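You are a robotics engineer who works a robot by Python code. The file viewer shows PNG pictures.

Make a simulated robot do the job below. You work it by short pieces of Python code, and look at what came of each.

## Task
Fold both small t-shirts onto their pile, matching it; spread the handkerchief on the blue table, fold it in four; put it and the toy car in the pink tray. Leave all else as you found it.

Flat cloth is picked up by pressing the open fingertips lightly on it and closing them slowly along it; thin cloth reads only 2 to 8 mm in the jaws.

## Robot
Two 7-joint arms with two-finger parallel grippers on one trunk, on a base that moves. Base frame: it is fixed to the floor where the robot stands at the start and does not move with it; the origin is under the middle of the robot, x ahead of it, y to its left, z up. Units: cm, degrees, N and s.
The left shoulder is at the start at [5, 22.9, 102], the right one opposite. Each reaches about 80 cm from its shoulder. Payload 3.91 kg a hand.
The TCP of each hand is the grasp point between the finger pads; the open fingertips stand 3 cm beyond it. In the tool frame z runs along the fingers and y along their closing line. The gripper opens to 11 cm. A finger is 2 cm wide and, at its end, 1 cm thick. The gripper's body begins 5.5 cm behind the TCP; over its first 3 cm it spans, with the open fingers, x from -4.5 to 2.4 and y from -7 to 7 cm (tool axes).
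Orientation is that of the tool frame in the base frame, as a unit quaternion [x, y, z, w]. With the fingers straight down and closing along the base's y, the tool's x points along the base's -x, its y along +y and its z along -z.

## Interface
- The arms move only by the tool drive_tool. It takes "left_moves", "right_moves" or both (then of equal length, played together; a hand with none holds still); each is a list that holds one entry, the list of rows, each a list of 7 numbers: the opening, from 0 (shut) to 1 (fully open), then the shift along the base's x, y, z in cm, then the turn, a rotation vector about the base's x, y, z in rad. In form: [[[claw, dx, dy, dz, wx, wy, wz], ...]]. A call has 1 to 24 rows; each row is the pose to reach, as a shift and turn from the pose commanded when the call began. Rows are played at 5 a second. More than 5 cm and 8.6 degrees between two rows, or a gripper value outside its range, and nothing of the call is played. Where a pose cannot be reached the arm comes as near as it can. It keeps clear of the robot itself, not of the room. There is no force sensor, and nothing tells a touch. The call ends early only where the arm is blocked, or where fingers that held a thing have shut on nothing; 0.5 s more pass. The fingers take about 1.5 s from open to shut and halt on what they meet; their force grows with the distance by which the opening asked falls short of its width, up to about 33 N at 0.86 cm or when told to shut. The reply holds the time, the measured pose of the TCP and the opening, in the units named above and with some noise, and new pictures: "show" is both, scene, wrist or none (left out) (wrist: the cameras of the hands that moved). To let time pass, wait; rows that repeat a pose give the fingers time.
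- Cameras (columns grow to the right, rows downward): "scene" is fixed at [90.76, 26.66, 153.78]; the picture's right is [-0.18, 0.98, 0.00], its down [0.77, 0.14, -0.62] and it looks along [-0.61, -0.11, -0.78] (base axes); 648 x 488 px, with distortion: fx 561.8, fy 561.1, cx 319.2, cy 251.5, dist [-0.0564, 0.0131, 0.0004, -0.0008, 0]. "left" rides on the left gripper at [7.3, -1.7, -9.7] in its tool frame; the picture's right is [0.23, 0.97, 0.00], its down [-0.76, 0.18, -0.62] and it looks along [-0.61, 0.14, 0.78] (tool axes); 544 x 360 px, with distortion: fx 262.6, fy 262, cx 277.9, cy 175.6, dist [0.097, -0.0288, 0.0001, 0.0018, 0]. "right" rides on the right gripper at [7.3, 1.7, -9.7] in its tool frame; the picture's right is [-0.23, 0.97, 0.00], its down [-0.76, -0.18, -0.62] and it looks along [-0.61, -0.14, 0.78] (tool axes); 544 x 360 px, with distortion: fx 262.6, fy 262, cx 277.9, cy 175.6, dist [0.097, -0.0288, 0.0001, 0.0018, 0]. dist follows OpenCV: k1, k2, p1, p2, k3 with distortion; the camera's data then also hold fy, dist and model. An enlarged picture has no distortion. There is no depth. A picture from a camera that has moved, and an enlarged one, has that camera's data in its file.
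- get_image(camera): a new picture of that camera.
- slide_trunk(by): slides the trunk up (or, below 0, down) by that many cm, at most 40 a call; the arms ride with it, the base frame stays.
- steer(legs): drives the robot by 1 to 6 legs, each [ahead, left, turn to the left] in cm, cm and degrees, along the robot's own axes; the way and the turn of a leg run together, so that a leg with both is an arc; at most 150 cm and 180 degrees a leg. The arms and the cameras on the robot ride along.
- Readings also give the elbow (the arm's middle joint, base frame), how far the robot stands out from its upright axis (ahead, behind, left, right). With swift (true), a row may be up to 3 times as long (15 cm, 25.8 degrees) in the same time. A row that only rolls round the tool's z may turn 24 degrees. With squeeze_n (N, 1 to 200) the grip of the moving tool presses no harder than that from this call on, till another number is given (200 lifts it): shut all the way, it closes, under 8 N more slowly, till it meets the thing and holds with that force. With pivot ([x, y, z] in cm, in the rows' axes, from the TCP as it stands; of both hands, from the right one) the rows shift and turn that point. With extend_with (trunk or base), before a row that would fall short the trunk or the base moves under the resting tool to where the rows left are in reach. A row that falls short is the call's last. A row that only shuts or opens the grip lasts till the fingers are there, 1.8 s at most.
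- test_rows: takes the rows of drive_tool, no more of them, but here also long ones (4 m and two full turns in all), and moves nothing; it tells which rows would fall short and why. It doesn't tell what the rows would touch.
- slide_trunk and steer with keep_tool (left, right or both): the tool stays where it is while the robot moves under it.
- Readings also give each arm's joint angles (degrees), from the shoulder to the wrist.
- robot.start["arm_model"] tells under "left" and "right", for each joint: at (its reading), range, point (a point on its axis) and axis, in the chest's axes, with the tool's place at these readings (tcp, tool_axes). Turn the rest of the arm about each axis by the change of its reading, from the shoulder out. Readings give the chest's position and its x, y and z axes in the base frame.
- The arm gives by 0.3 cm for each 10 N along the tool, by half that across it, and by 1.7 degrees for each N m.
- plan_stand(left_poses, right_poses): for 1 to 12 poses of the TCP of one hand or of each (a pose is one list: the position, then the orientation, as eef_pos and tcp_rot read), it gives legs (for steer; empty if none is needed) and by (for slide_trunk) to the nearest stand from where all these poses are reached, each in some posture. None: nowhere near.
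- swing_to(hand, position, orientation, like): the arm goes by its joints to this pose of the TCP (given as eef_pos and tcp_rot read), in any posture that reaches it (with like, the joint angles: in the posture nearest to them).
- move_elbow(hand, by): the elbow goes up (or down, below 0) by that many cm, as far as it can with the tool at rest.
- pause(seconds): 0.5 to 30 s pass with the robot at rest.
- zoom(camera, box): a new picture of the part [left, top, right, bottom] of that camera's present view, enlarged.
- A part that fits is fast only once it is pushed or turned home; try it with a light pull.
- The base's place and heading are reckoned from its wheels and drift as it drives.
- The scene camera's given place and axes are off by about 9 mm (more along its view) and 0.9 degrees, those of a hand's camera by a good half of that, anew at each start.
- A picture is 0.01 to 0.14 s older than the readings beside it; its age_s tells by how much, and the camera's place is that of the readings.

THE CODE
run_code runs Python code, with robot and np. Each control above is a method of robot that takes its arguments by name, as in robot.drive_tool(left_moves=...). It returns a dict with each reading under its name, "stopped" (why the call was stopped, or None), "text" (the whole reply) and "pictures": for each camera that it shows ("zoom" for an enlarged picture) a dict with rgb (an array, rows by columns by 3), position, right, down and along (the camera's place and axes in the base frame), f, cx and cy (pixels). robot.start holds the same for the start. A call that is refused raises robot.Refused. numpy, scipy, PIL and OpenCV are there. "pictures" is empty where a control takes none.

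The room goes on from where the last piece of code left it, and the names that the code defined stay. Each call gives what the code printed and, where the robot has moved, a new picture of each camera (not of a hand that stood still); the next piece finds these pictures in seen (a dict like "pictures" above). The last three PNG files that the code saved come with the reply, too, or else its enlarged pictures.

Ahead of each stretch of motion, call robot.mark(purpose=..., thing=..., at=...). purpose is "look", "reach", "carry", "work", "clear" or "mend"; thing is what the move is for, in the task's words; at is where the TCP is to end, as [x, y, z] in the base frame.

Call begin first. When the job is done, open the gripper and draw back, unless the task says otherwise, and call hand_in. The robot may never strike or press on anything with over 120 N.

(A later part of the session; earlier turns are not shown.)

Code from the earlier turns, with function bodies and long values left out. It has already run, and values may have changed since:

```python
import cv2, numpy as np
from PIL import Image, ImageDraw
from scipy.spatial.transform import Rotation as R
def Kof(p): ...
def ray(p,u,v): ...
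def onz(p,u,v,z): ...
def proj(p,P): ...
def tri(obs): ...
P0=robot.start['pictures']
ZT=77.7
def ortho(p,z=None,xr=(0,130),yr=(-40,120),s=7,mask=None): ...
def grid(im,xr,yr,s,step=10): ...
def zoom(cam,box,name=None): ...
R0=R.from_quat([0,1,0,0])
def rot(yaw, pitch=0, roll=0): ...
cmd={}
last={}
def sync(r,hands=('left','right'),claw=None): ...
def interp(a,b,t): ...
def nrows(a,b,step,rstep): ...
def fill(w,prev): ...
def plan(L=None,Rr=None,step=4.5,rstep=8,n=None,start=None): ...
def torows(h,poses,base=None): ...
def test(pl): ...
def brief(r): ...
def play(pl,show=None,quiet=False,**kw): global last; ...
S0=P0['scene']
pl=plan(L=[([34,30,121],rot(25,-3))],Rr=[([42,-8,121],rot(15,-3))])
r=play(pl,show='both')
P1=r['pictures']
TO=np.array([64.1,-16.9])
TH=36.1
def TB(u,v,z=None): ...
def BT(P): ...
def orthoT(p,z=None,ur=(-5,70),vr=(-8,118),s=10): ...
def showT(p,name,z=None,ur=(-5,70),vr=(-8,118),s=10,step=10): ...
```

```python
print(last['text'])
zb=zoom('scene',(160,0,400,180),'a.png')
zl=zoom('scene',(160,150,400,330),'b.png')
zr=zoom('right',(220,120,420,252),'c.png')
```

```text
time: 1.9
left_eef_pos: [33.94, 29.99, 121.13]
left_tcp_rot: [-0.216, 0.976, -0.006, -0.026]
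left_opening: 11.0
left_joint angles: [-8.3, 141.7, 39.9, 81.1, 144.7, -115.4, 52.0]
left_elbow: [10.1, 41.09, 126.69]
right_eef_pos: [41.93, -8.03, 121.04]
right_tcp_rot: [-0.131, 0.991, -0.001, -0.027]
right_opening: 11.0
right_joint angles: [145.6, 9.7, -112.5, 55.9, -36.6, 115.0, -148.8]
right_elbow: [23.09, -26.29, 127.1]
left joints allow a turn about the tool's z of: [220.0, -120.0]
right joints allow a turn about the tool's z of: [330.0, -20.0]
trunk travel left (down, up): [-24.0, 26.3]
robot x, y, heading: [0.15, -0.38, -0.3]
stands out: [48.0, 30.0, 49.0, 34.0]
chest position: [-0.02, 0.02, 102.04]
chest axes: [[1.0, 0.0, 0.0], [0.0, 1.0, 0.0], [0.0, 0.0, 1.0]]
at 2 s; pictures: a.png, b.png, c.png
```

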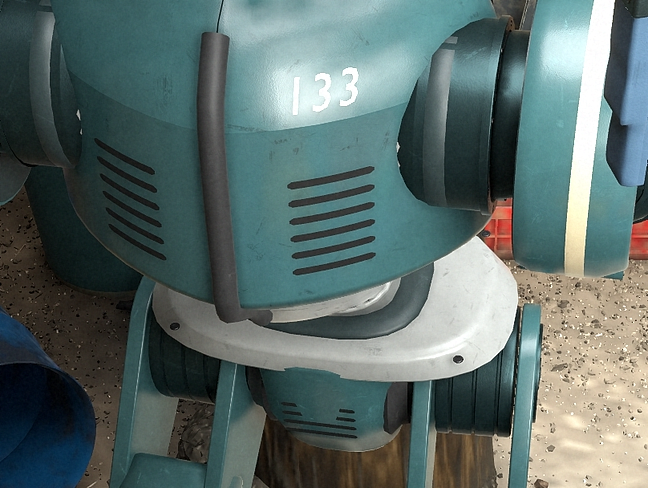

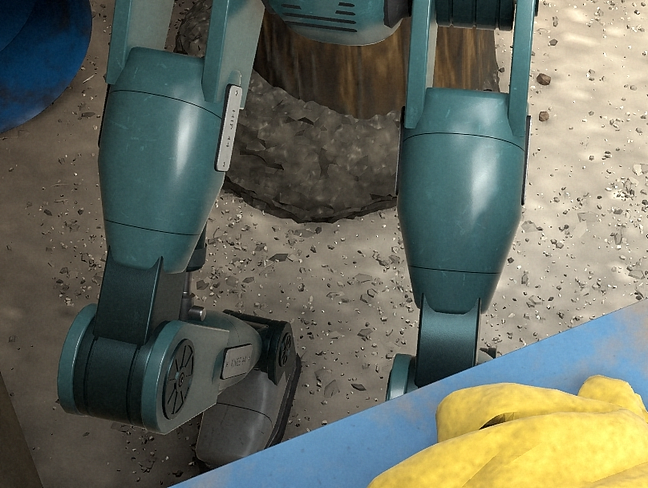

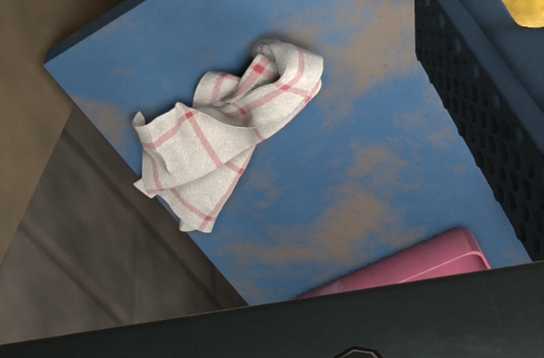

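```python
def mirror(p,a,b):
    o1,r1=ray(p,*a);o2,r2=ray(p,*b);M=np.diag([1,-1,1.]);o2=M@o2;r2=M@r2
    A=np.zeros((3,3));bb=np.zeros(3)
    for o,r in((o1,r1),(o2,r2)):
        Q=np.eye(3)-np.outer(r,r);A+=Q;bb+=Q@o
    X=np.linalg.solve(A,bb);return X.round(1),np.linalg.norm(np.cross(X-o1,r1)).round(2)
print('ring screws',mirror(zb,(458,359),(175,326)))
print('vent low inner',mirror(zb,(296,272),(164,258)))
print('vent top inner',mirror(zb,(290,186),(155,172)))
print('thigh top',mirror(zl,(468,90),(170,54)))
print('thigh ring1',mirror(zl,(465,134),(160,95)))
print('thigh ring2',mirror(zl,(455,269),(147,229)))
print('thigh end',mirror(zl,(450,314),(132,266)))
print('knee inner top',mirror(zl,(402,355),(178,322)))
def ony(p,u,v,y):
    o,r=ray(p,u,v); return (o+r*(y-o[1])/r[1]).round(1)
print('handle',ony(zb,215,40,0),ony(zb,228,312,0))
print('knee front',ony(zl,105,420,-11),ony(zl,178,380,-6))
```

```text
ring screws (array([-2. , 11.7, 77. ]), np.float64(0.04))
vent low inner (array([16. ,  4.3, 97.1]), np.float64(0.04))
vent top inner (array([ 15.4,   4.2, 102.8]), np.float64(0.02))
thigh top (array([ 0.2, 13. , 64.1]), np.float64(0.13))
thigh ring1 (array([ 3.2, 13.3, 62. ]), np.float64(0.08))
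thigh ring2 (array([10.1, 13.8, 52.2]), np.float64(0.2))
thigh end (array([14.1, 14.1, 51.4]), np.float64(0.04))
knee inner top (array([15.6, 10.2, 46.3]), np.float64(0.05))
handle [ 13.7   0.  110.6] [17.4  0.  94.6]
knee front [ 30.4 -11.   52.4] [26.3 -6.  53.6]
at 2 s; pictures: none, as the robot has not moved
```

```python
X,e=tri([(P0['right'],311,4),(P1['right'],309,33)]);print(BT(X),e)
for p,uv in((P0['right'],(311,4)),(P0['right'],(303,14)),(P1['right'],(309,33)),(P1['right'],(302,38)),(P1['left'],(390,3)),(P1['left'],(388,10))): print(BT(onz(p,*uv,0)).round(1))
AM=robot.start['arm_model']
def fk(h,q,full=False):
    m=AM[h];T=np.eye(4);pts=[];axs=[]
    for i in range(7):
        a=np.array(m['axis'][i]);a=a/np.linalg.norm(a);p=np.array(m['point'][i])
        pts.append(T[:3,:3]@p+T[:3,3]);axs.append(T[:3,:3]@a)
        Ri=R.from_rotvec(a*np.radians(q[i]-m['at'][i])).as_matrix()
        Ti=np.eye(4);Ti[:3,:3]=Ri;Ti[:3,3]=p-Ri@p;T=T@Ti
    pos=T[:3,:3]@np.array(m['tcp'])+T[:3,3];Rm=T[:3,:3]@np.array(m['tool_axes']).T
    return (pos,Rm,np.array(pts),np.array(axs)) if full else (pos,Rm)
from scipy.optimize import least_squares
def ik(h,pos,Rt,q0,w=0.002):
    rg=np.array(AM[h]['range']);Rt=Rt.as_matrix();q0=np.clip(np.array(q0,float),rg[:,0]+1.01,rg[:,1]-1.01)
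    def f(q):
        p,Rm=fk(h,q);return np.r_[p-pos,20*R.from_matrix(Rm@Rt.T).as_rotvec(),w*(q-q0)]
    s=least_squares(f,q0,bounds=(rg[:,0]+1,rg[:,1]-1));return s.x,np.linalg.norm(s.fun[:6])
for h in('left','right'): print(fk(h,last[h+'_joint angles'])[0]+np.array(last['chest position']))
# natural postures for the first grasp, chest frame
rng=np.random.default_rng(0)
for h,pos,yw in(('left',[41,23,-21],-90),('right',[41,-20,-21],90),('right',[41,-20,-21],-90)):
    print(h,yw);rg=np.array(AM[h]['range'])
    for k in range(14):
        q,e=ik(h,np.array(pos),rot(yw),rng.uniform(rg[:,0],rg[:,1]),w=0.0005)
        if e<0.2: print('  ',q.round(0),'elbow',fk(h,q,True)[2][3].round(0))
```

```text
[ 2.6692125  24.78009206  1.20378702] [0.10457377035316001, 0.1045737703531395]
[ 2.8 24.8  0. ]
[ 2.7 21.2  0. ]
[ 3.  24.7  0. ]
[ 2.9 21.3  0. ]
[  2.5 102.5   0. ]
[  4.8 102.4   0. ]
[ 33.92381105  30.04783504 121.13352975]
[ 41.92688558  -7.97961679 121.0508331 ]
left -90
   [ 130.   40. -146.  115.  -70.   55.  144.] elbow [25. 42. 15.]
   [-62. 130.  52. 115. -80.  68. 148.] elbow [24. 46.  9.]
   [  49.   46.  -43.  115. -110.  114.  144.] elbow [ 23.  44. -14.]
   [  55.   49.  -50.  115.   74. -109.  -35.] elbow [ 23.  45. -11.]
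   [-45. 146.  26. 115. -63.  48. 140.] elbow [25. 39. 17.]
   [-55. 135.  42. 115. -75.  61. 146.] elbow [24. 44. 12.]
right 90
   [  52.   42.  -47.  115.   70. -114.  -32.] elbow [ 25. -43. -14.]
   [ 131.   33. -146.  115.  -67.   52.  147.] elbow [ 26. -39.  16.]
   [-65. 134.  56. 115. 100. -69. -28.] elbow [ 26. -44.   9.]
   [-56. 140.  43. 115. -74.  60. 150.] elbow [ 26. -42.  13.]
   [  52.   42.  -47.  115. -110.  114.  148.] elbow [ 25. -43. -14.]
right -90
   [-65. 134.  56. 115. 100. -69. 152.] elbow [ 26. -44.   9.]
   [-59. 138.  47. 115. -76.  63. -29.] elbow [ 26. -43.  11.]
   [  52.   42.  -47.  115.   70. -114.  148.] elbow [ 25. -43. -14.]
   [ 74.  50. -75. 115.  82. -97. 153.] elbow [ 26. -46.  -5.]
   [ 93.  51. -97. 115.  89. -85. 154.] elbow [ 26. -46.   1.]
   [ 83.  51. -85. 115.  86. -91. 153.] elbow [ 26. -46.  -2.]
   [ 105.   49. -112.  115.  -85.   76.  -27.] elbow [ 26. -45.   5.]
   [ 117.   45. -127.  115.  -79.   67.  -28.] elbow [ 26. -44.   9.]
at 2 s; pictures: none, as the robot has not moved
```

```python
def basepose(r=None):
    return np.array((r or last)['robot x, y, heading'],float)
def leg_to(u,v,hd=0):
    b=basepose();tgt=TB(u,v)[:2];th=(TH+hd-b[2]);t=np.radians(th)
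    d=R.from_euler('z',-b[2],degrees=True).apply(np.r_[tgt-b[:2],0])
    w=R.from_euler('z',-t/2).apply(d)*((t/2)/np.sin(t/2) if abs(t)>1e-6 else 1)
    return [float(w[0]),float(w[1]),float(th)]
def upd(r):
    global last
    last=r;sync(r);brief(r)
    if r['stopped']: print(r['text'])
    print('  base in table frame',BT(np.r_[basepose(r)[:2],0]).round(1)[:2],round(basepose(r)[2]-TH,1))
robot.mark(purpose='reach',thing='red t-shirt',at=list(TB(20,103,100)))
r=robot.slide_trunk(by=10);upd(r)
lg=leg_to(-21,79);print(lg)
r=robot.steer(legs=[lg]);upd(r);print(r['text'])
```

```text
t 3.7 stopped None
  left [33.97, 29.95, 130.92] cmd [ 33.97  29.95 130.92] open 11.0 q [-8.3, 141.6, 39.9, 81.5, 144.6, -115.1, 52.3] el [10.11, 41.2, 136.6]
  right [41.98, -8.03, 130.98] cmd [ 41.98  -8.03 130.98] open 11.0 q [145.5, 9.8, -112.3, 55.9, -36.8, 115.1, -148.6] el [23.1, -26.3, 136.98]
  chest [0.0, -0.0, 112.0] base [0.16, -0.38, -0.3]
  base in table frame [-41.9  51. ] -36.4
[11.333172961248335, 33.67957290715194, 36.4]
t 7.3 stopped None
  left [10.09, 78.82, 131.04] cmd [ 10.09  78.82 131.04] open 11.0 q [-8.3, 141.7, 40.0, 81.3, 144.7, -115.2, 52.2] el [-15.79, 73.81, 136.6]
  right [38.98, 52.86, 130.99] cmd [ 38.98  52.86 130.99] open 11.0 q [145.5, 9.8, -112.3, 55.9, -36.8, 115.1, -148.6] el [34.49, 27.0, 137.0]
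  chest [0.32, 34.56, 111.98] base [0.09, 34.8, 36.2]
  base in table frame [-21.3  79.5] 0.1
time: 7.3
left_eef_pos: [10.09, 78.82, 131.04]
left_tcp_rot: [-0.509, 0.861, -0.013, -0.022]
left_opening: 11.0
left_joint angles: [-8.3, 141.7, 40.0, 81.3, 144.7, -115.2, 52.2]
left_elbow: [-15.79, 73.81, 136.6]
right_eef_pos: [38.98, 52.86, 130.99]
right_tcp_rot: [-0.432, 0.902, -0.01, -0.024]
right_opening: 11.0
right_joint angles: [145.5, 9.8, -112.3, 55.9, -36.8, 115.1, -148.6]
right_elbow: [34.49, 27.0, 137.0]
trunk travel left (down, up): [-34.0, 16.3]
robot x, y, heading: [0.09, 34.8, 36.2]
stands out: [48.0, 30.0, 49.0, 34.0]
chest position: [0.32, 34.56, 111.98]
chest axes: [[0.8072, 0.5902, -0.0001], [-0.5902, 0.8072, 0.0003], [0.0003, -0.0002, 1.0]]
at 7 s; pictures: scene, right, left
```

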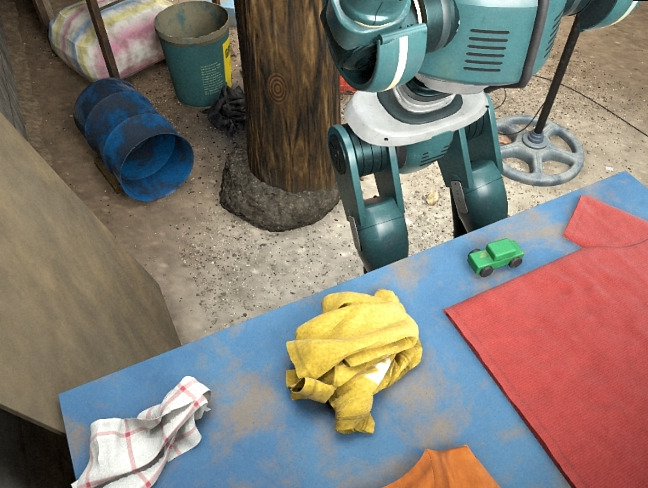

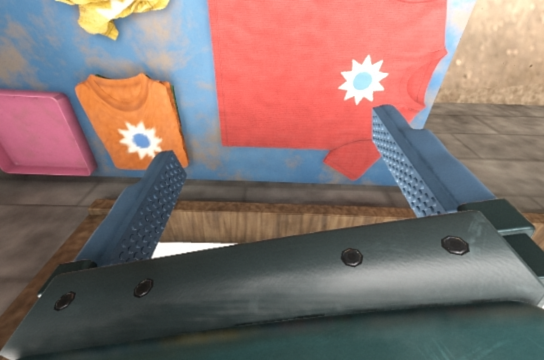

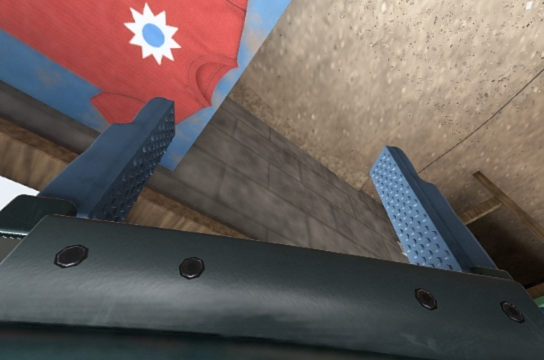

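```python
P2=dict(seen)
showT(P2['right'],'a.png',ur=(15,70),vr=(-8,118))
zp2=zoom('right',(60,65,220,175),'b.png')
showT(zp2,'c.png',z=80.2,ur=(25,62),vr=(18,58),s=25,step=5)
```

```text
at 7 s; pictures: a.png, b.png, c.png
```

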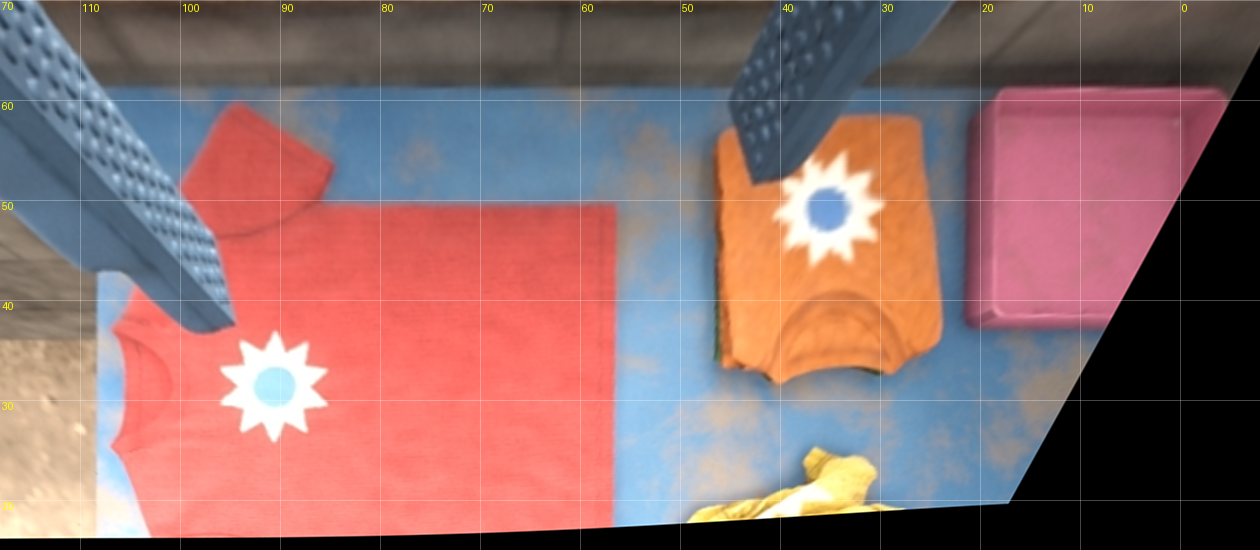

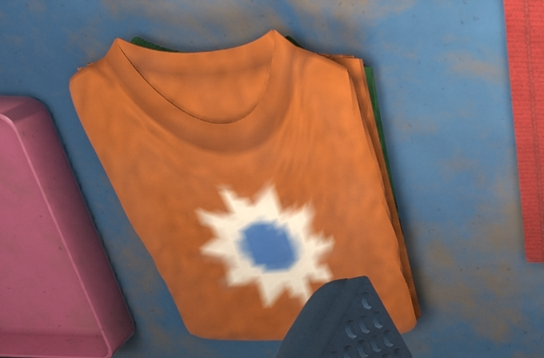

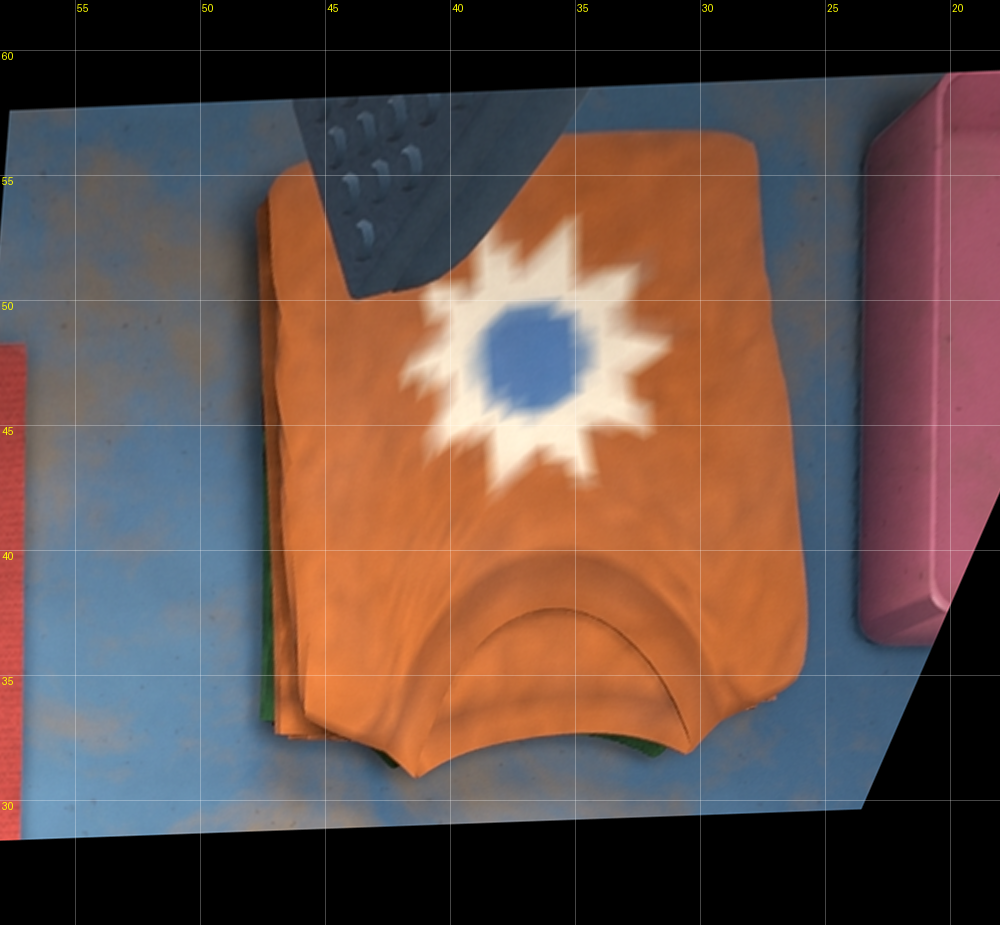

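```python
def toolpt(r,h,p): return np.array(r[h+'_eef_pos'])+R.from_quat(r[h+'_tcp_rot']).apply(p)
tips=[[1,-5.5,3],[-1,-5.5,3],[1,5.5,3],[-1,5.5,3]]
ims=[]
for h,boxes in(('left',[(135,90,210,140),(345,135,420,185)]),('right',[(135,140,210,190),(345,95,420,145)])):
    row=[]
    for b in boxes:
        z=zoom(h,b);I=Image.fromarray(z['rgb']);d=ImageDraw.Draw(I)
        uv=proj(z,toolpt(last,h,tips))
        for u,v in uv: d.ellipse([u-3,v-3,u+3,v+3],outline=(255,255,0))
        print(h,b,uv.round(0).tolist(),z['f'],z['cx'],z['cy'])
        row.append(np.array(I))
    ims.append(np.hstack(row))
Image.fromarray(np.vstack(ims)).save('a.png')
```

```text
left (135, 90, 210, 140) [[275.0, 71.0], [277.0, 316.0], [1726.0, 380.0], [1618.0, 578.0]] 1894.3 1017.0 609.7
left (345, 135, 420, 185) [[-1209.0, -248.0], [-1206.0, -3.0], [242.0, 61.0], [134.0, 259.0]] 1894.3 -466.6 290.7
right (135, 140, 210, 190) [[301.0, 25.0], [409.0, 223.0], [1751.0, -283.0], [1749.0, -38.0]] 1891.3 1018.1 255.0
right (345, 95, 420, 145) [[-1183.0, 343.0], [-1074.0, 542.0], [270.0, 35.0], [268.0, 281.0]] 1894.3 -464.6 573.9
at 7 s; pictures: a.png
```

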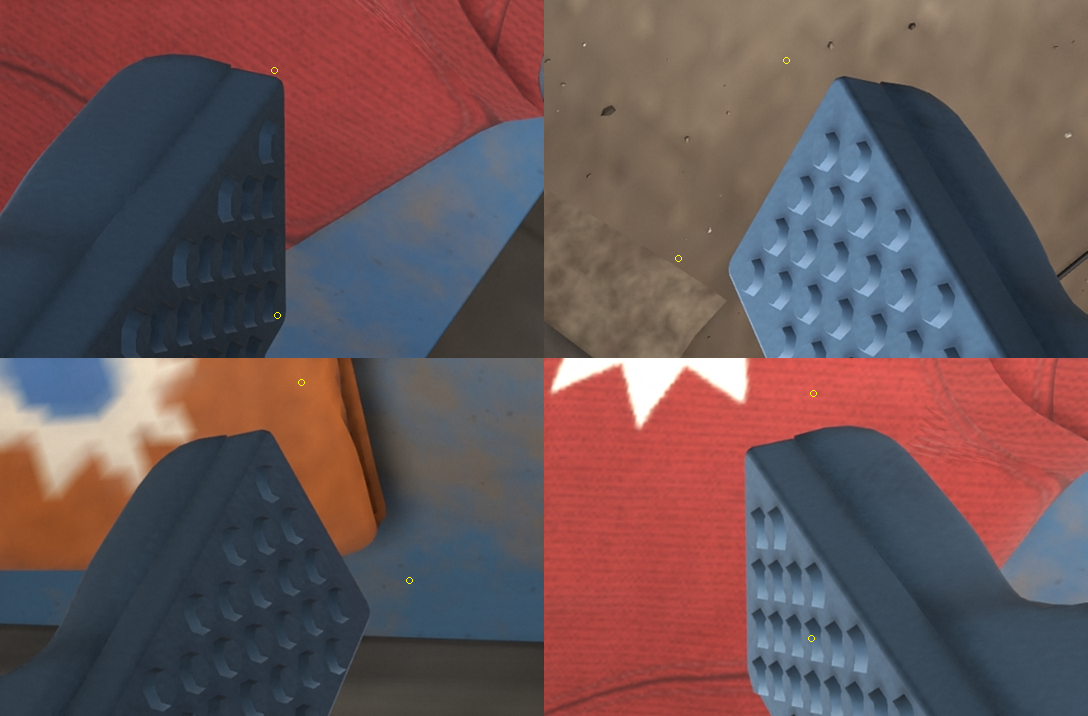

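```python
CAL={'left':np.zeros(6),'right':np.zeros(6),'scene':np.zeros(6)}
def applycal(p,c):
    q=dict(p);M=np.stack([p['right'],p['down'],p['along']],1).astype(float)
    U_,_,Vt=np.linalg.svd(M);M=U_@Vt
    q['position']=np.array(p['position'],float)+M@c[:3]
    M2=M@R.from_rotvec(np.radians(c[3:])).as_matrix()
    q['right'],q['down'],q['along']=M2.T;return q
def fx(p,h): return applycal(p,CAL[h])
TIPOBS={'left':[((135,90,210,140),[0,1],[(284,78),(286,316)]),((345,135,420,185),[2,3],[(294,75),(184,271)])],
        'right':[((135,140,210,190),[0,1],[(268,71),(371,253)]),((345,95,420,145),[2,3],[(203,93),(205,328)])]}
TIPDATA={}
for h in TIPOBS:
    TIPDATA[h]=[({k:v for k,v in zoom(h,b).items() if k!='rgb'},toolpt(last,h,np.array(tips)[i]),np.array(o,float)) for b,i,o in TIPOBS[h]]
    def f(c): return np.r_[np.concatenate([(proj(applycal(z,c),P)-o).ravel()/8 for z,P,o in TIPDATA[h]]),c[:3]/0.35,c[3:]/0.35]
    s=least_squares(f,np.zeros(6));CAL[h]=s.x;print(h,s.x.round(2),(s.fun[:8]*8).round(0))
for h in('left','right'):
    showT(fx(P2[h],h),h[0]+'.png',ur=(10,65),vr=(50,115),s=14,step=5)
def trot(yaw,pitch=0,roll=0): return rot(TH+yaw,pitch,roll)
def chestframe(P,Rt,r=None):
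    r=r or last;C=np.array(r['chest axes']).T;U_,_,Vt=np.linalg.svd(C);C=U_@Vt
    return C.T@(np.array(P)-np.array(r['chest position'])),R.from_matrix(C.T)*Rt
for h,P,Rt in(('left',TB(20,103,98),trot(-90)),('right',TB(20,59.5,98),trot(90))):
    q,e=ik(h,*chestframe(P,Rt),[85,50,-85,110,86,-90,-30]);print(h,q.round(0),e)
```

```text
left [-0.21 -0.13  0.41 -0.01 -0.1  -0.04] [ 2. -6.  2.  8.  0. -4. -5.  3.]
right [ 0.35 -0.3  -0.26  0.05  0.12 -0.09] [-2. -4.  3.  6. -0. -2.  1. -0.]
left [ 91.  57. -81. 114.  94. -98. -33.] 0.00015025732654614098
right [ 91.  50. -82. 114.  94. -98. -26.] 0.00015787612919550482
at 7 s; pictures: l.png, r.png
```

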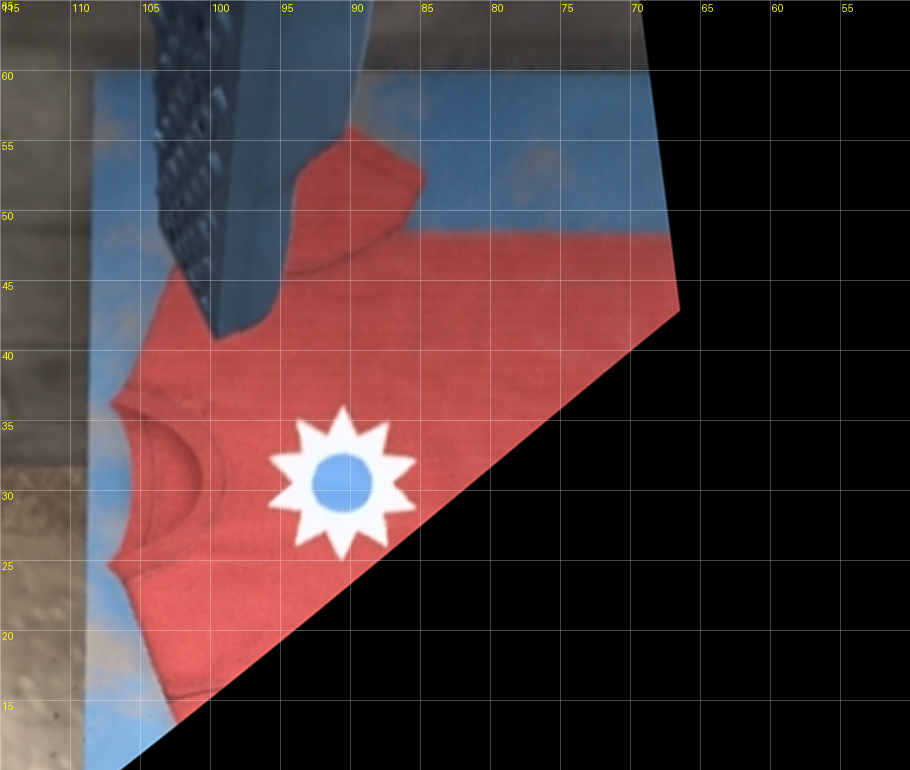

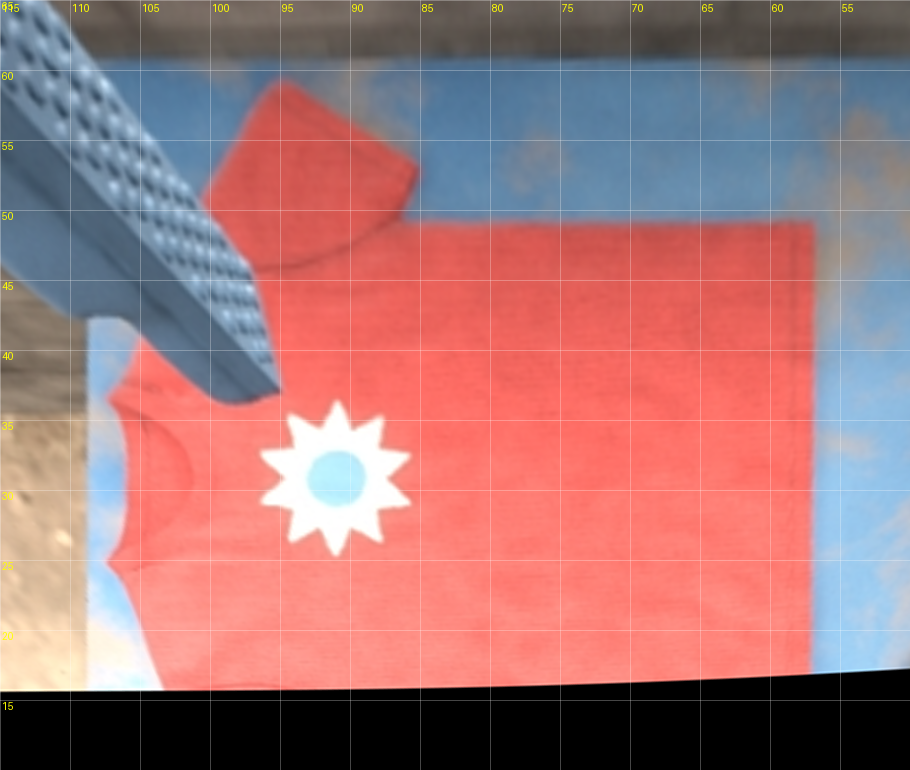

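```python
def swing(h,P,Rt,like=None):
    a=dict(hand=h,position=[float(x) for x in P],orientation=[float(x) for x in Rt.as_quat()])
    if like is not None: a['like']=[float(x) for x in like]
    global last
    r=robot.swing_to(**a);last=r
    if r['stopped']: print(r['text']);sync(r,[h])
    else: cmd[h]=(np.array(P,float),Rt,cmd[h][2])
    brief(r);return r
robot.mark(purpose='reach',thing='red t-shirt',at=list(TB(21,104,98)))
try: swing('left',TB(21,104,98),trot(-90),[91,57,-81,114,94,-98,-33])
except robot.Refused as e: print('L',e)
robot.mark(purpose='reach',thing='red t-shirt',at=list(TB(21,58,98)))
try: swing('right',TB(21,58,98),trot(90),[91,50,-82,114,94,-98,-26])
except robot.Refused as e: print('R',e)
```

```text
t 11.3 stopped None
  left [19.8, 79.55, 98.02] cmd [19.79 79.5  98.  ] open 11.0 q [88.2, 56.8, -78.4, 111.6, 92.7, -99.8, -35.4] el [-8.8, 87.1, 111.9]
  right [38.93, 52.92, 130.97] cmd [ 38.98  52.86 130.99] open 11.0 q [145.7, 9.7, -112.8, 56.0, -36.4, 114.8, -148.8] el [34.39, 26.99, 137.09]
  chest [0.29, 34.61, 112.02] base [0.08, 34.82, 36.2]
t 16.5 stopped None
  left [19.79, 79.53, 98.0] cmd [19.79 79.5  98.  ] open 11.0 q [88.1, 56.8, -78.4, 111.6, 92.7, -99.7, -35.3] el [-8.92, 87.09, 111.92]
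  right [46.85, 42.31, 97.97] cmd [46.89 42.34 98.  ] open 11.0 q [95.2, 52.2, -87.1, 112.1, 95.4, -95.2, -29.7] el [48.11, 12.4, 113.99]
  chest [0.3, 34.61, 112.06] base [0.08, 34.82, 36.2]
at 17 s; pictures: scene, right, left
```

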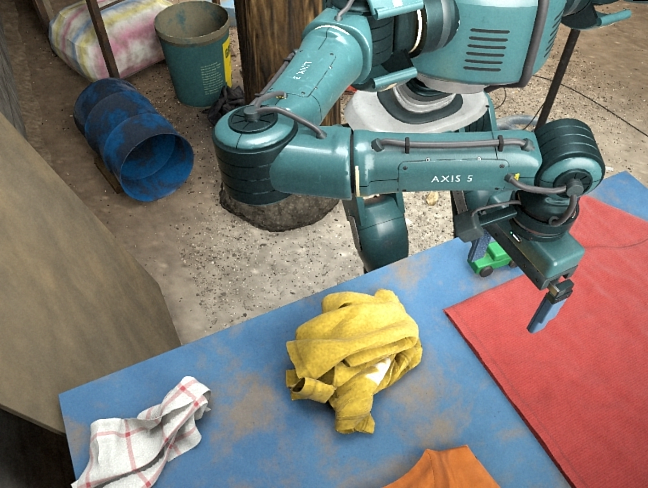

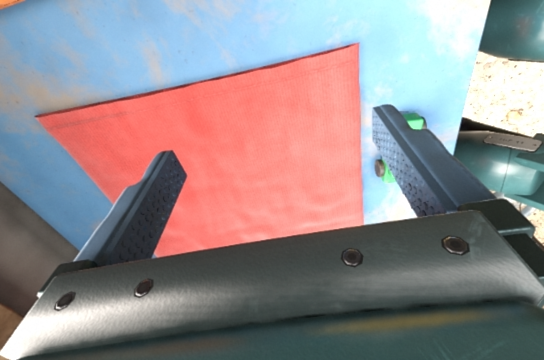

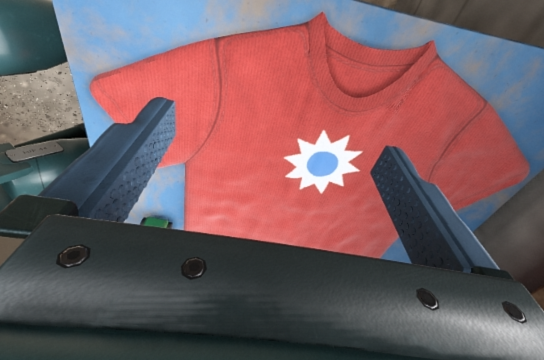

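```python
P3=dict(seen)
showT(fx(P3['left'],'left'),'l.png',ur=(-2,62),vr=(70,112),s=14,step=5)
showT(fx(P3['right'],'right'),'r.png',ur=(-2,62),vr=(50,92),s=14,step=5)
# table height from star centre, seen from three poses of this stand
def star(p):
    im=p['rgb'].astype(int);m=((im[...,2]>im[...,0]+25)&(im[...,2]>150)).astype(np.uint8)
    n,lab,st,ce=cv2.connectedComponentsWithStats(m);uv=proj(p,TB(30.7,90.7))[0]
    i=np.argmin(np.linalg.norm(ce-uv,axis=1)+1e3*(st[:,4]<30));return ce[i],st[i,4]
obs=[(fx(p,h),*star(fx(p,h))[0]) for p,h in((P2['left'],'left'),(P2['right'],'right'),(P3['left'],'left'))]
print([o[1:] for o in obs])
X,e=tri(obs);print(BT(X),e)
X,e=tri(obs[::2]);print(BT(X),e)
X,e=tri([(fx(P3['right'],'right'),36,117),(fx(P2['right'],'right'),222,146)]);print(BT(X),e)
```

```text
[(np.float64(152.78118161925602), np.float64(34.9562363238512)), (np.float64(361.90842490842493), np.float64(80.51282051282051)), (np.float64(321.93704245973646), np.float64(163.43338213762812))]
[30.55014411 90.83691566 77.08961412] [0.4688544195265572, 0.42529274158953045, 0.5246891208375117]
[31.02602386 89.97171    75.25933016] [0.2815377323828543, 0.28153773238285085]
[47.48532609 57.69853085 80.52641619] [0.21009007134986463, 0.21009007134985194]
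at 17 s; pictures: l.png, r.png
```

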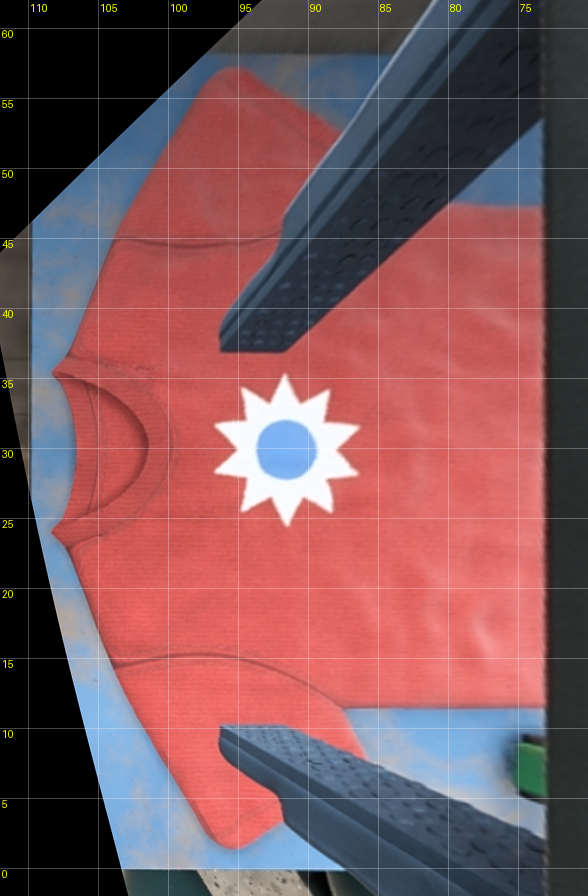

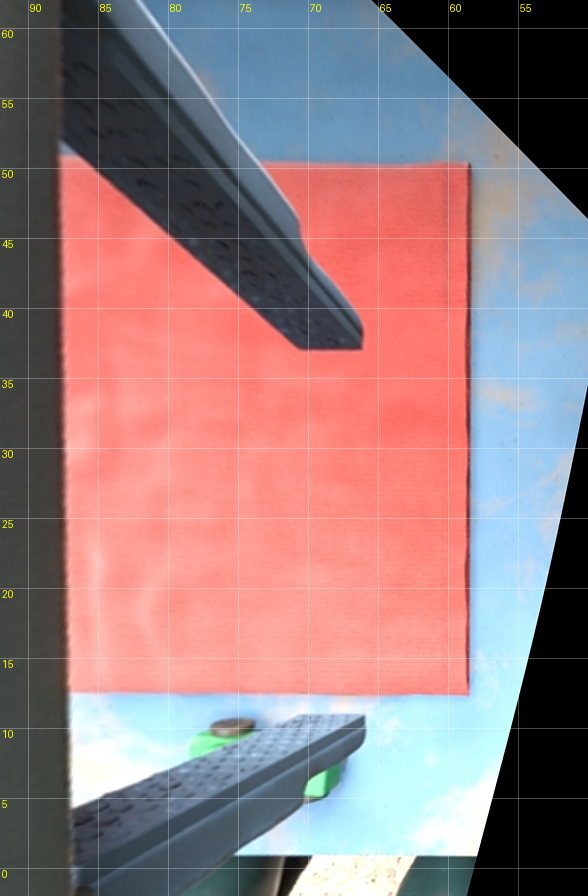

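```python
robot.mark(purpose='reach',thing='red t-shirt',at=list(TB(20.2,103.8,84)))
pl=plan(L=[(TB(20.2,103.8,84),None,0.42)],Rr=[(TB(21.2,60,84),None,0.42)],step=3)
r=play(pl,show='both');P4=r['pictures']
showT(fx(P4['left'],'left'),'l.png',ur=(5,40),vr=(85,112),s=24,step=5)
showT(fx(P4['right'],'right'),'r.png',ur=(5,40),vr=(52,79),s=24,step=5)
Image.fromarray(np.hstack([np.array(Image.open('l.png')),np.array(Image.open('r.png'))])).save('a.png')
import os;os.remove('l.png');os.remove('r.png')
```

```text
t 18.1 stopped None
  left [19.25, 78.86, 83.99] cmd [19.26 78.87 84.  ] open 4.65 q [73.7, 57.1, -87.2, 112.0, 77.3, -83.2, -34.8] el [-9.61, 86.71, 106.89]
  right [45.83, 44.06, 83.98] cmd [45.88 44.07 84.  ] open 4.62 q [81.4, 47.7, -96.2, 109.2, 80.1, -80.3, -27.1] el [48.39, 14.68, 108.5]
  chest [0.3, 34.6, 112.04] base [0.08, 34.82, 36.2]
at 18 s; pictures: scene, right, left, a.png
```

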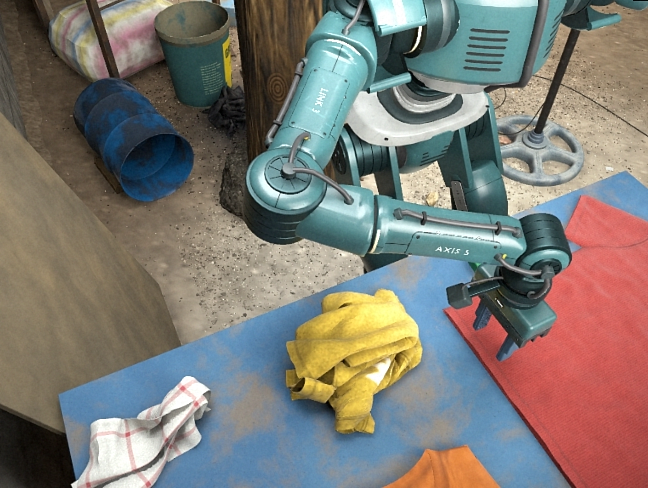

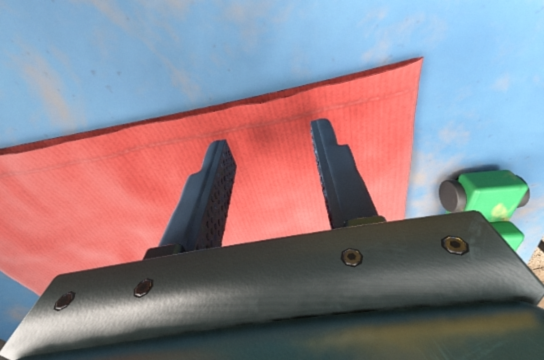

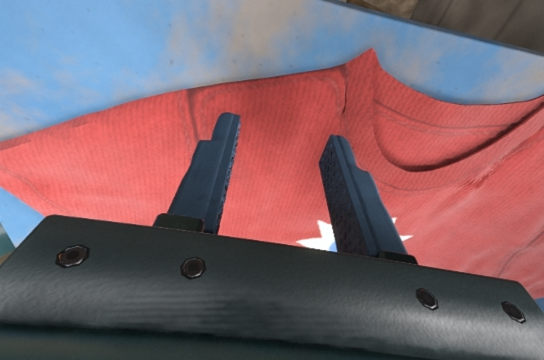

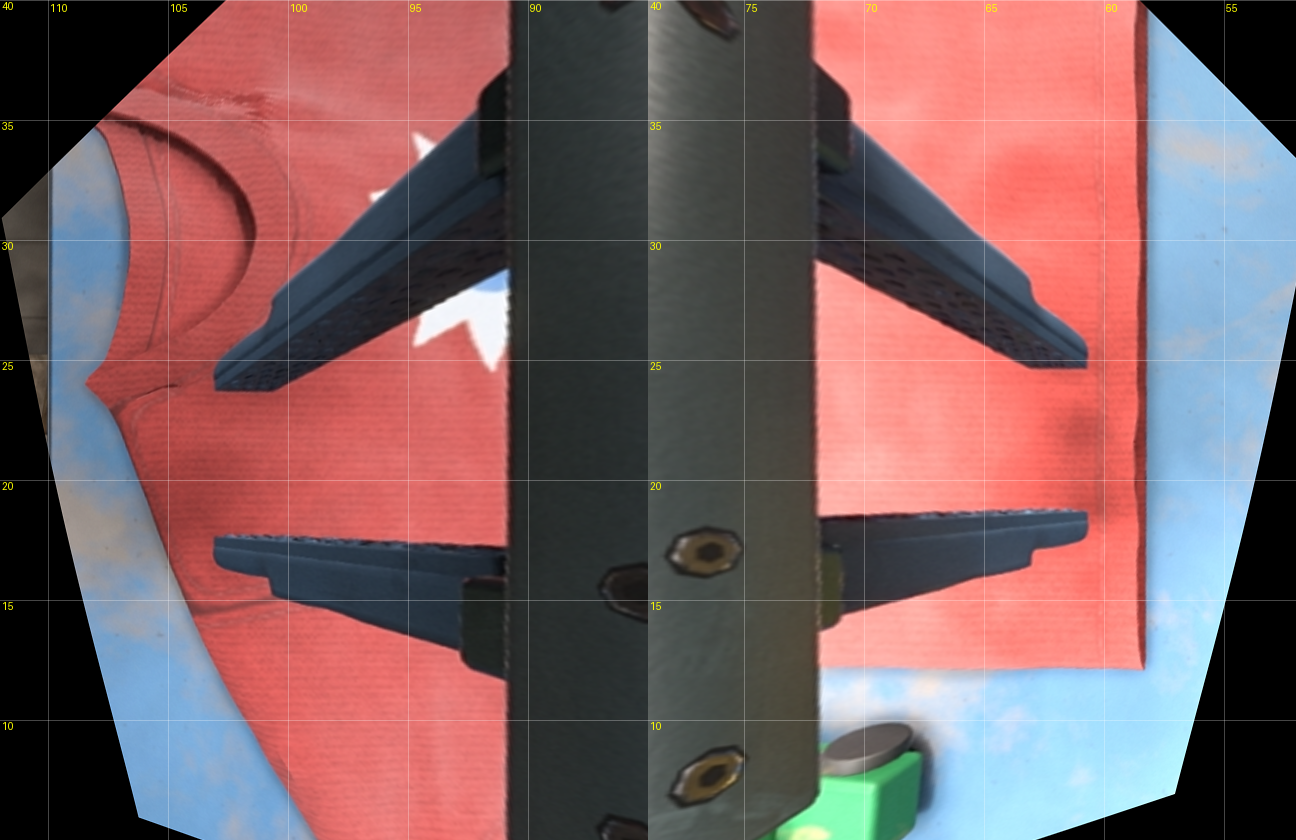

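```python
def touch(hands,z0,zmin,dz=0.3,give=0.13,xy=None,verbose=True):
    # go to z0, then sink until the told height stays above the commanded one
    act=list(hands);z={h:(z0[h] if isinstance(z0,dict) else z0) for h in hands};out={}
    while act:
        W={h:[(np.r_[(xy[h][:2] if xy and h in xy else cmd[h][0][:2]),z[h]],)] for h in act}
        r=play(plan(L=W.get('left'),Rr=W.get('right'),step=1.5),quiet=True)
        if r['stopped']: return r
        for h in list(act):
            g=r[h+'_eef_pos'][2]-z[h]
            if verbose: print(h,'cmd',round(z[h],2),'give',round(g,2))
            zm=zmin[h] if isinstance(zmin,dict) else zmin
            if g>give or z[h]-dz<zm-1e-6: act.remove(h)
            else: z[h]-=dz
    return r
robot.mark(purpose='reach',thing='red t-shirt',at=list(TB(20.1,103.9,80.7)))
r=touch(['left','right'],81.5,79.6,xy={'left':TB(20.1,103.9),'right':TB(20.9,60.2)})
brief(r)
```

```text
left cmd 81.5 give -0.02
right cmd 81.5 give 0.02
left cmd 81.2 give 0.04
right cmd 81.2 give 0.25
left cmd 80.9 give 0.03
left cmd 80.6 give 0.15
t 20.5 stopped None
  left [19.06, 78.95, 80.75] cmd [19.12 78.89 80.6 ] open 4.65 q [70.0, 56.4, -88.5, 109.7, 74.4, -79.4, -35.7] el [-9.49, 86.5, 105.69]
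  right [45.48, 44.11, 81.45] cmd [45.52 44.06 81.2 ] open 4.62 q [78.5, 46.8, -97.3, 108.2, 77.1, -77.8, -26.5] el [48.31, 15.0, 107.3]
  chest [0.27, 34.59, 112.04] base [0.08, 34.82, 36.2]
at 20 s; pictures: scene, right, left
```

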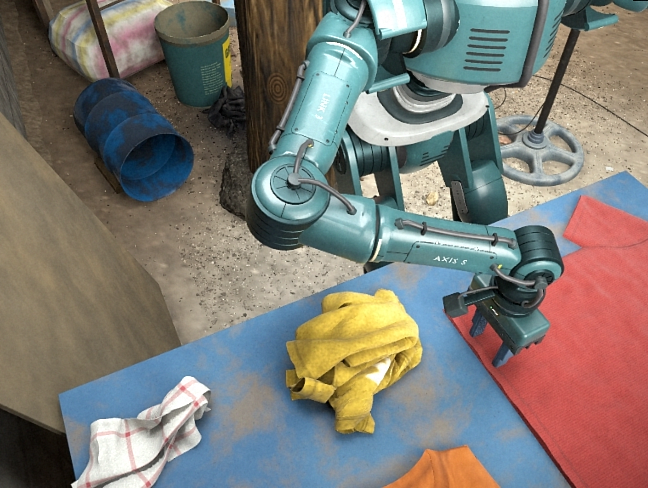

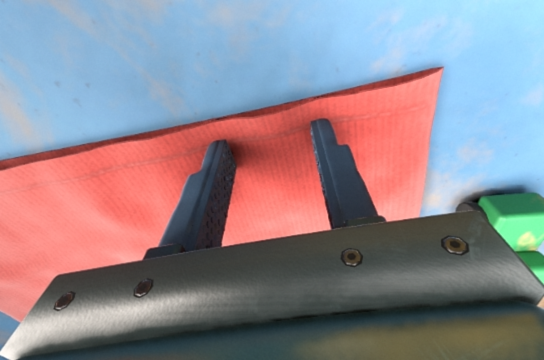

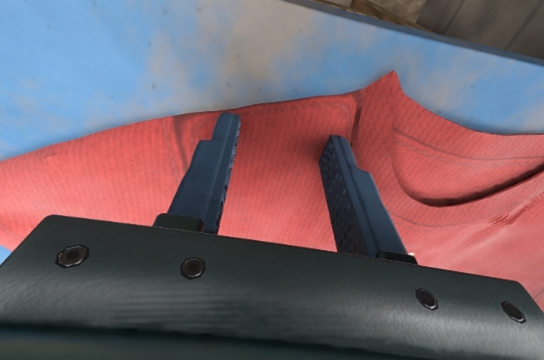

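```python
robot.mark(purpose='work',thing='red t-shirt',at=list(cmd['left'][0]))
r=play(plan(L=[(None,None,0),(None,None,0)],Rr=[(None,None,0),(None,None,0)],n=[8,1]),show='both')
a=zoom('right',(190,70,370,190));b=zoom('left',(190,70,370,190))
Image.fromarray(np.hstack([a['rgb'],b['rgb']])).save('a.png')
c=zoom('scene',(435,295,555,385),'b.png')
```

```text
t 29.1 stopped None
  left [19.06, 78.89, 80.75] cmd [19.12 78.89 80.6 ] open 0.59 q [70.0, 56.3, -88.5, 109.8, 74.3, -79.5, -35.4] el [-9.4, 86.39, 105.6]
  right [45.5, 44.14, 81.45] cmd [45.52 44.06 81.2 ] open 0.68 q [78.3, 46.9, -97.1, 108.0, 77.4, -77.8, -26.8] el [48.29, 15.01, 107.19]
  chest [0.26, 34.58, 112.03] base [0.08, 34.82, 36.2]
at 29 s; pictures: scene, right, left, a.png, b.png
```

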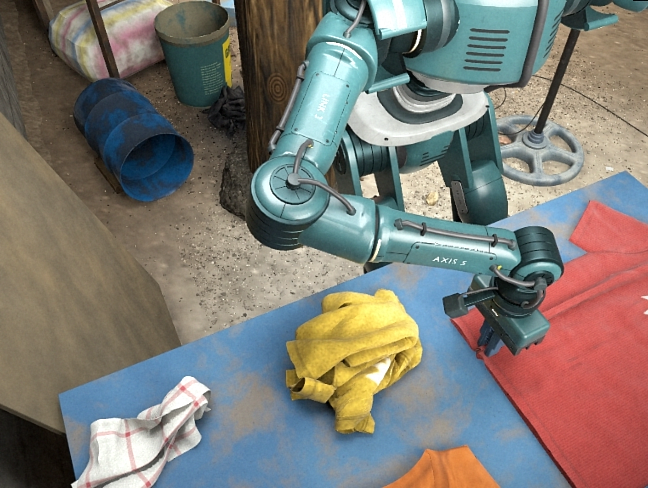

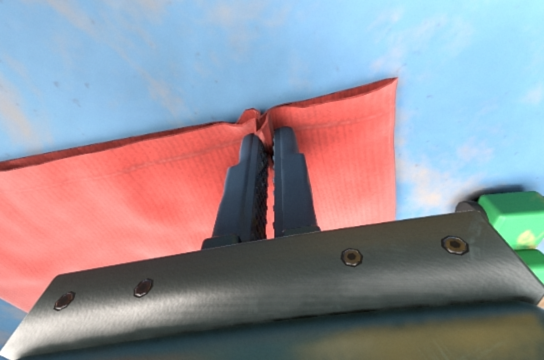

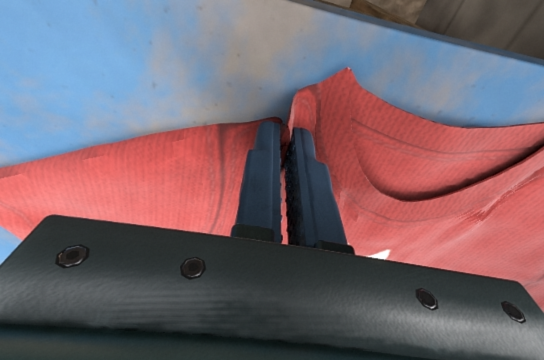

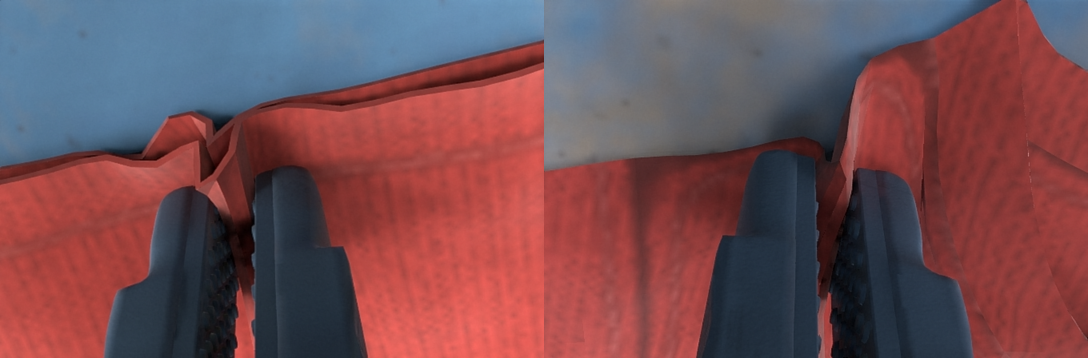

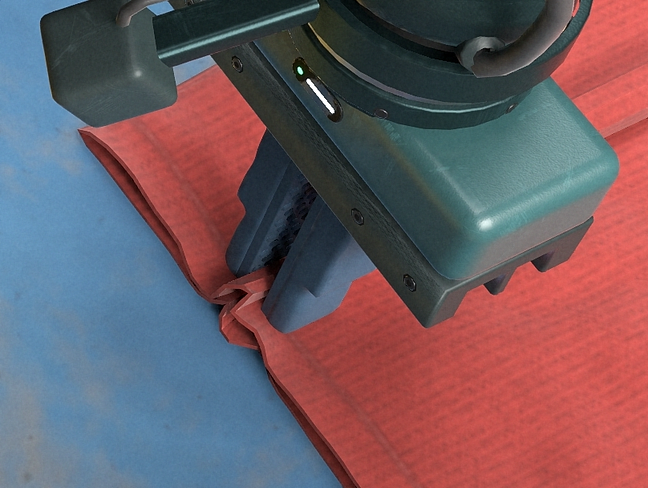

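```python
ZH={'left':77.55,'right':78.25}
def tilt(tu=0,tv=0):
    # lean the fingers toward +u by tu and toward +v by tv degrees
    a=np.radians(TH);U=np.array([np.cos(a),np.sin(a),0]);V=np.array([-np.sin(a),np.cos(a),0])
    return R.from_rotvec(np.radians(-V*tu+U*tv))
def tp(h,u,v,ht,yaw,tu=0,tv=0,claw=None):
    Rt=tilt(tu,tv)*trot(yaw);return (TB(u,v,ZH[h]+ht)-Rt.apply([0,0,3]),Rt,claw)
def tipT(h,r=None):
    r=r or last;P=toolpt(r,h,[0,0,3]);t=BT(P);t[2]-=ZH[h];return t.round(2)
DU=0.8
def both(u,ht,tu=0,vl=104.2,vr=59.9,claw=None):
    return tp('left',u,vl,ht,-90,tu,0,claw),tp('right',u+DU,vr,ht,90,tu,0,claw)
def plan2(ws,**k): return plan(L=[w[0] for w in ws],Rr=[w[1] for w in ws],**k)
ws=[both(20.5,5),both(20,30),both(15,40),both(34.2,19.5),both(14.6,1.5,30)]
r=test(plan2(ws))
robot.mark(purpose='work',thing='red t-shirt',at=list(ws[2][0][0]))
r=play(plan2(ws[:3],step=[2,3.5,2]),show='both')
```

```text
every row is in reach
t 33.0 stopped None
  left [14.82, 76.13, 120.51] cmd [ 14.83  76.13 120.55] open 0.39 q [141.5, 51.9, -103.2, 101.5, 127.3, -110.3, -37.4] el [-12.2, 82.59, 127.81]
  right [41.54, 40.81, 121.21] cmd [ 41.57  40.81 121.25] open 0.33 q [137.7, 43.2, -98.2, 98.7, 128.7, -108.6, -30.4] el [42.7, 12.79, 129.49]
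  chest [0.3, 34.62, 111.96] base [0.08, 34.82, 36.2]
at 33 s; pictures: scene, right, left
```

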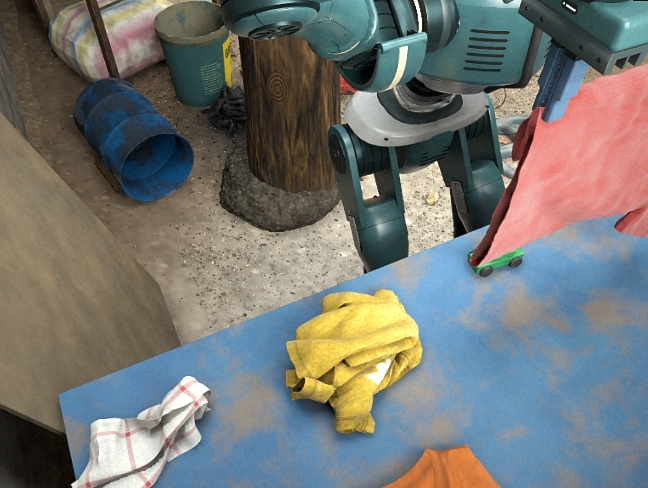

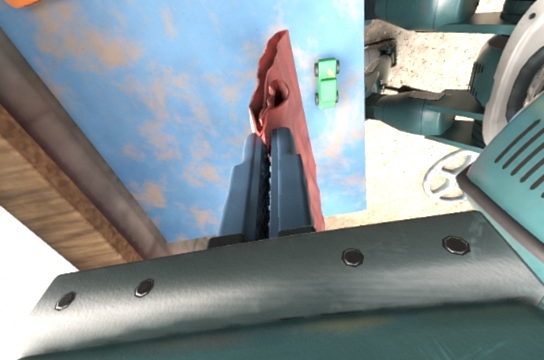

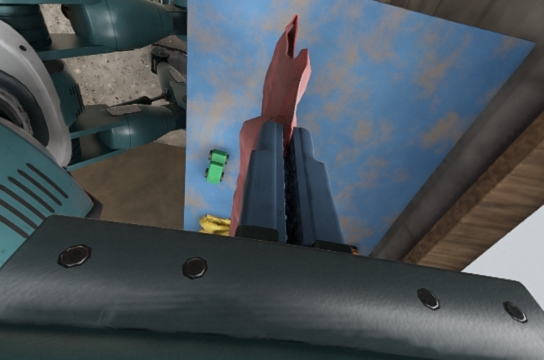

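```python
a=zoom('right',(190,10,370,190));b=zoom('left',(190,0,370,180))
Image.fromarray(np.hstack([a['rgb'],b['rgb']])).save('a.png')
c=zoom('scene',(440,50,648,290),'b.png')
print(BT(tri([(seen['scene'],472,264),(fx(seen['right'],'right'),287,30)])[0]))
```

```text
[13.91505878 59.10539533 92.06735052]
at 35 s; pictures: a.png, b.png
```

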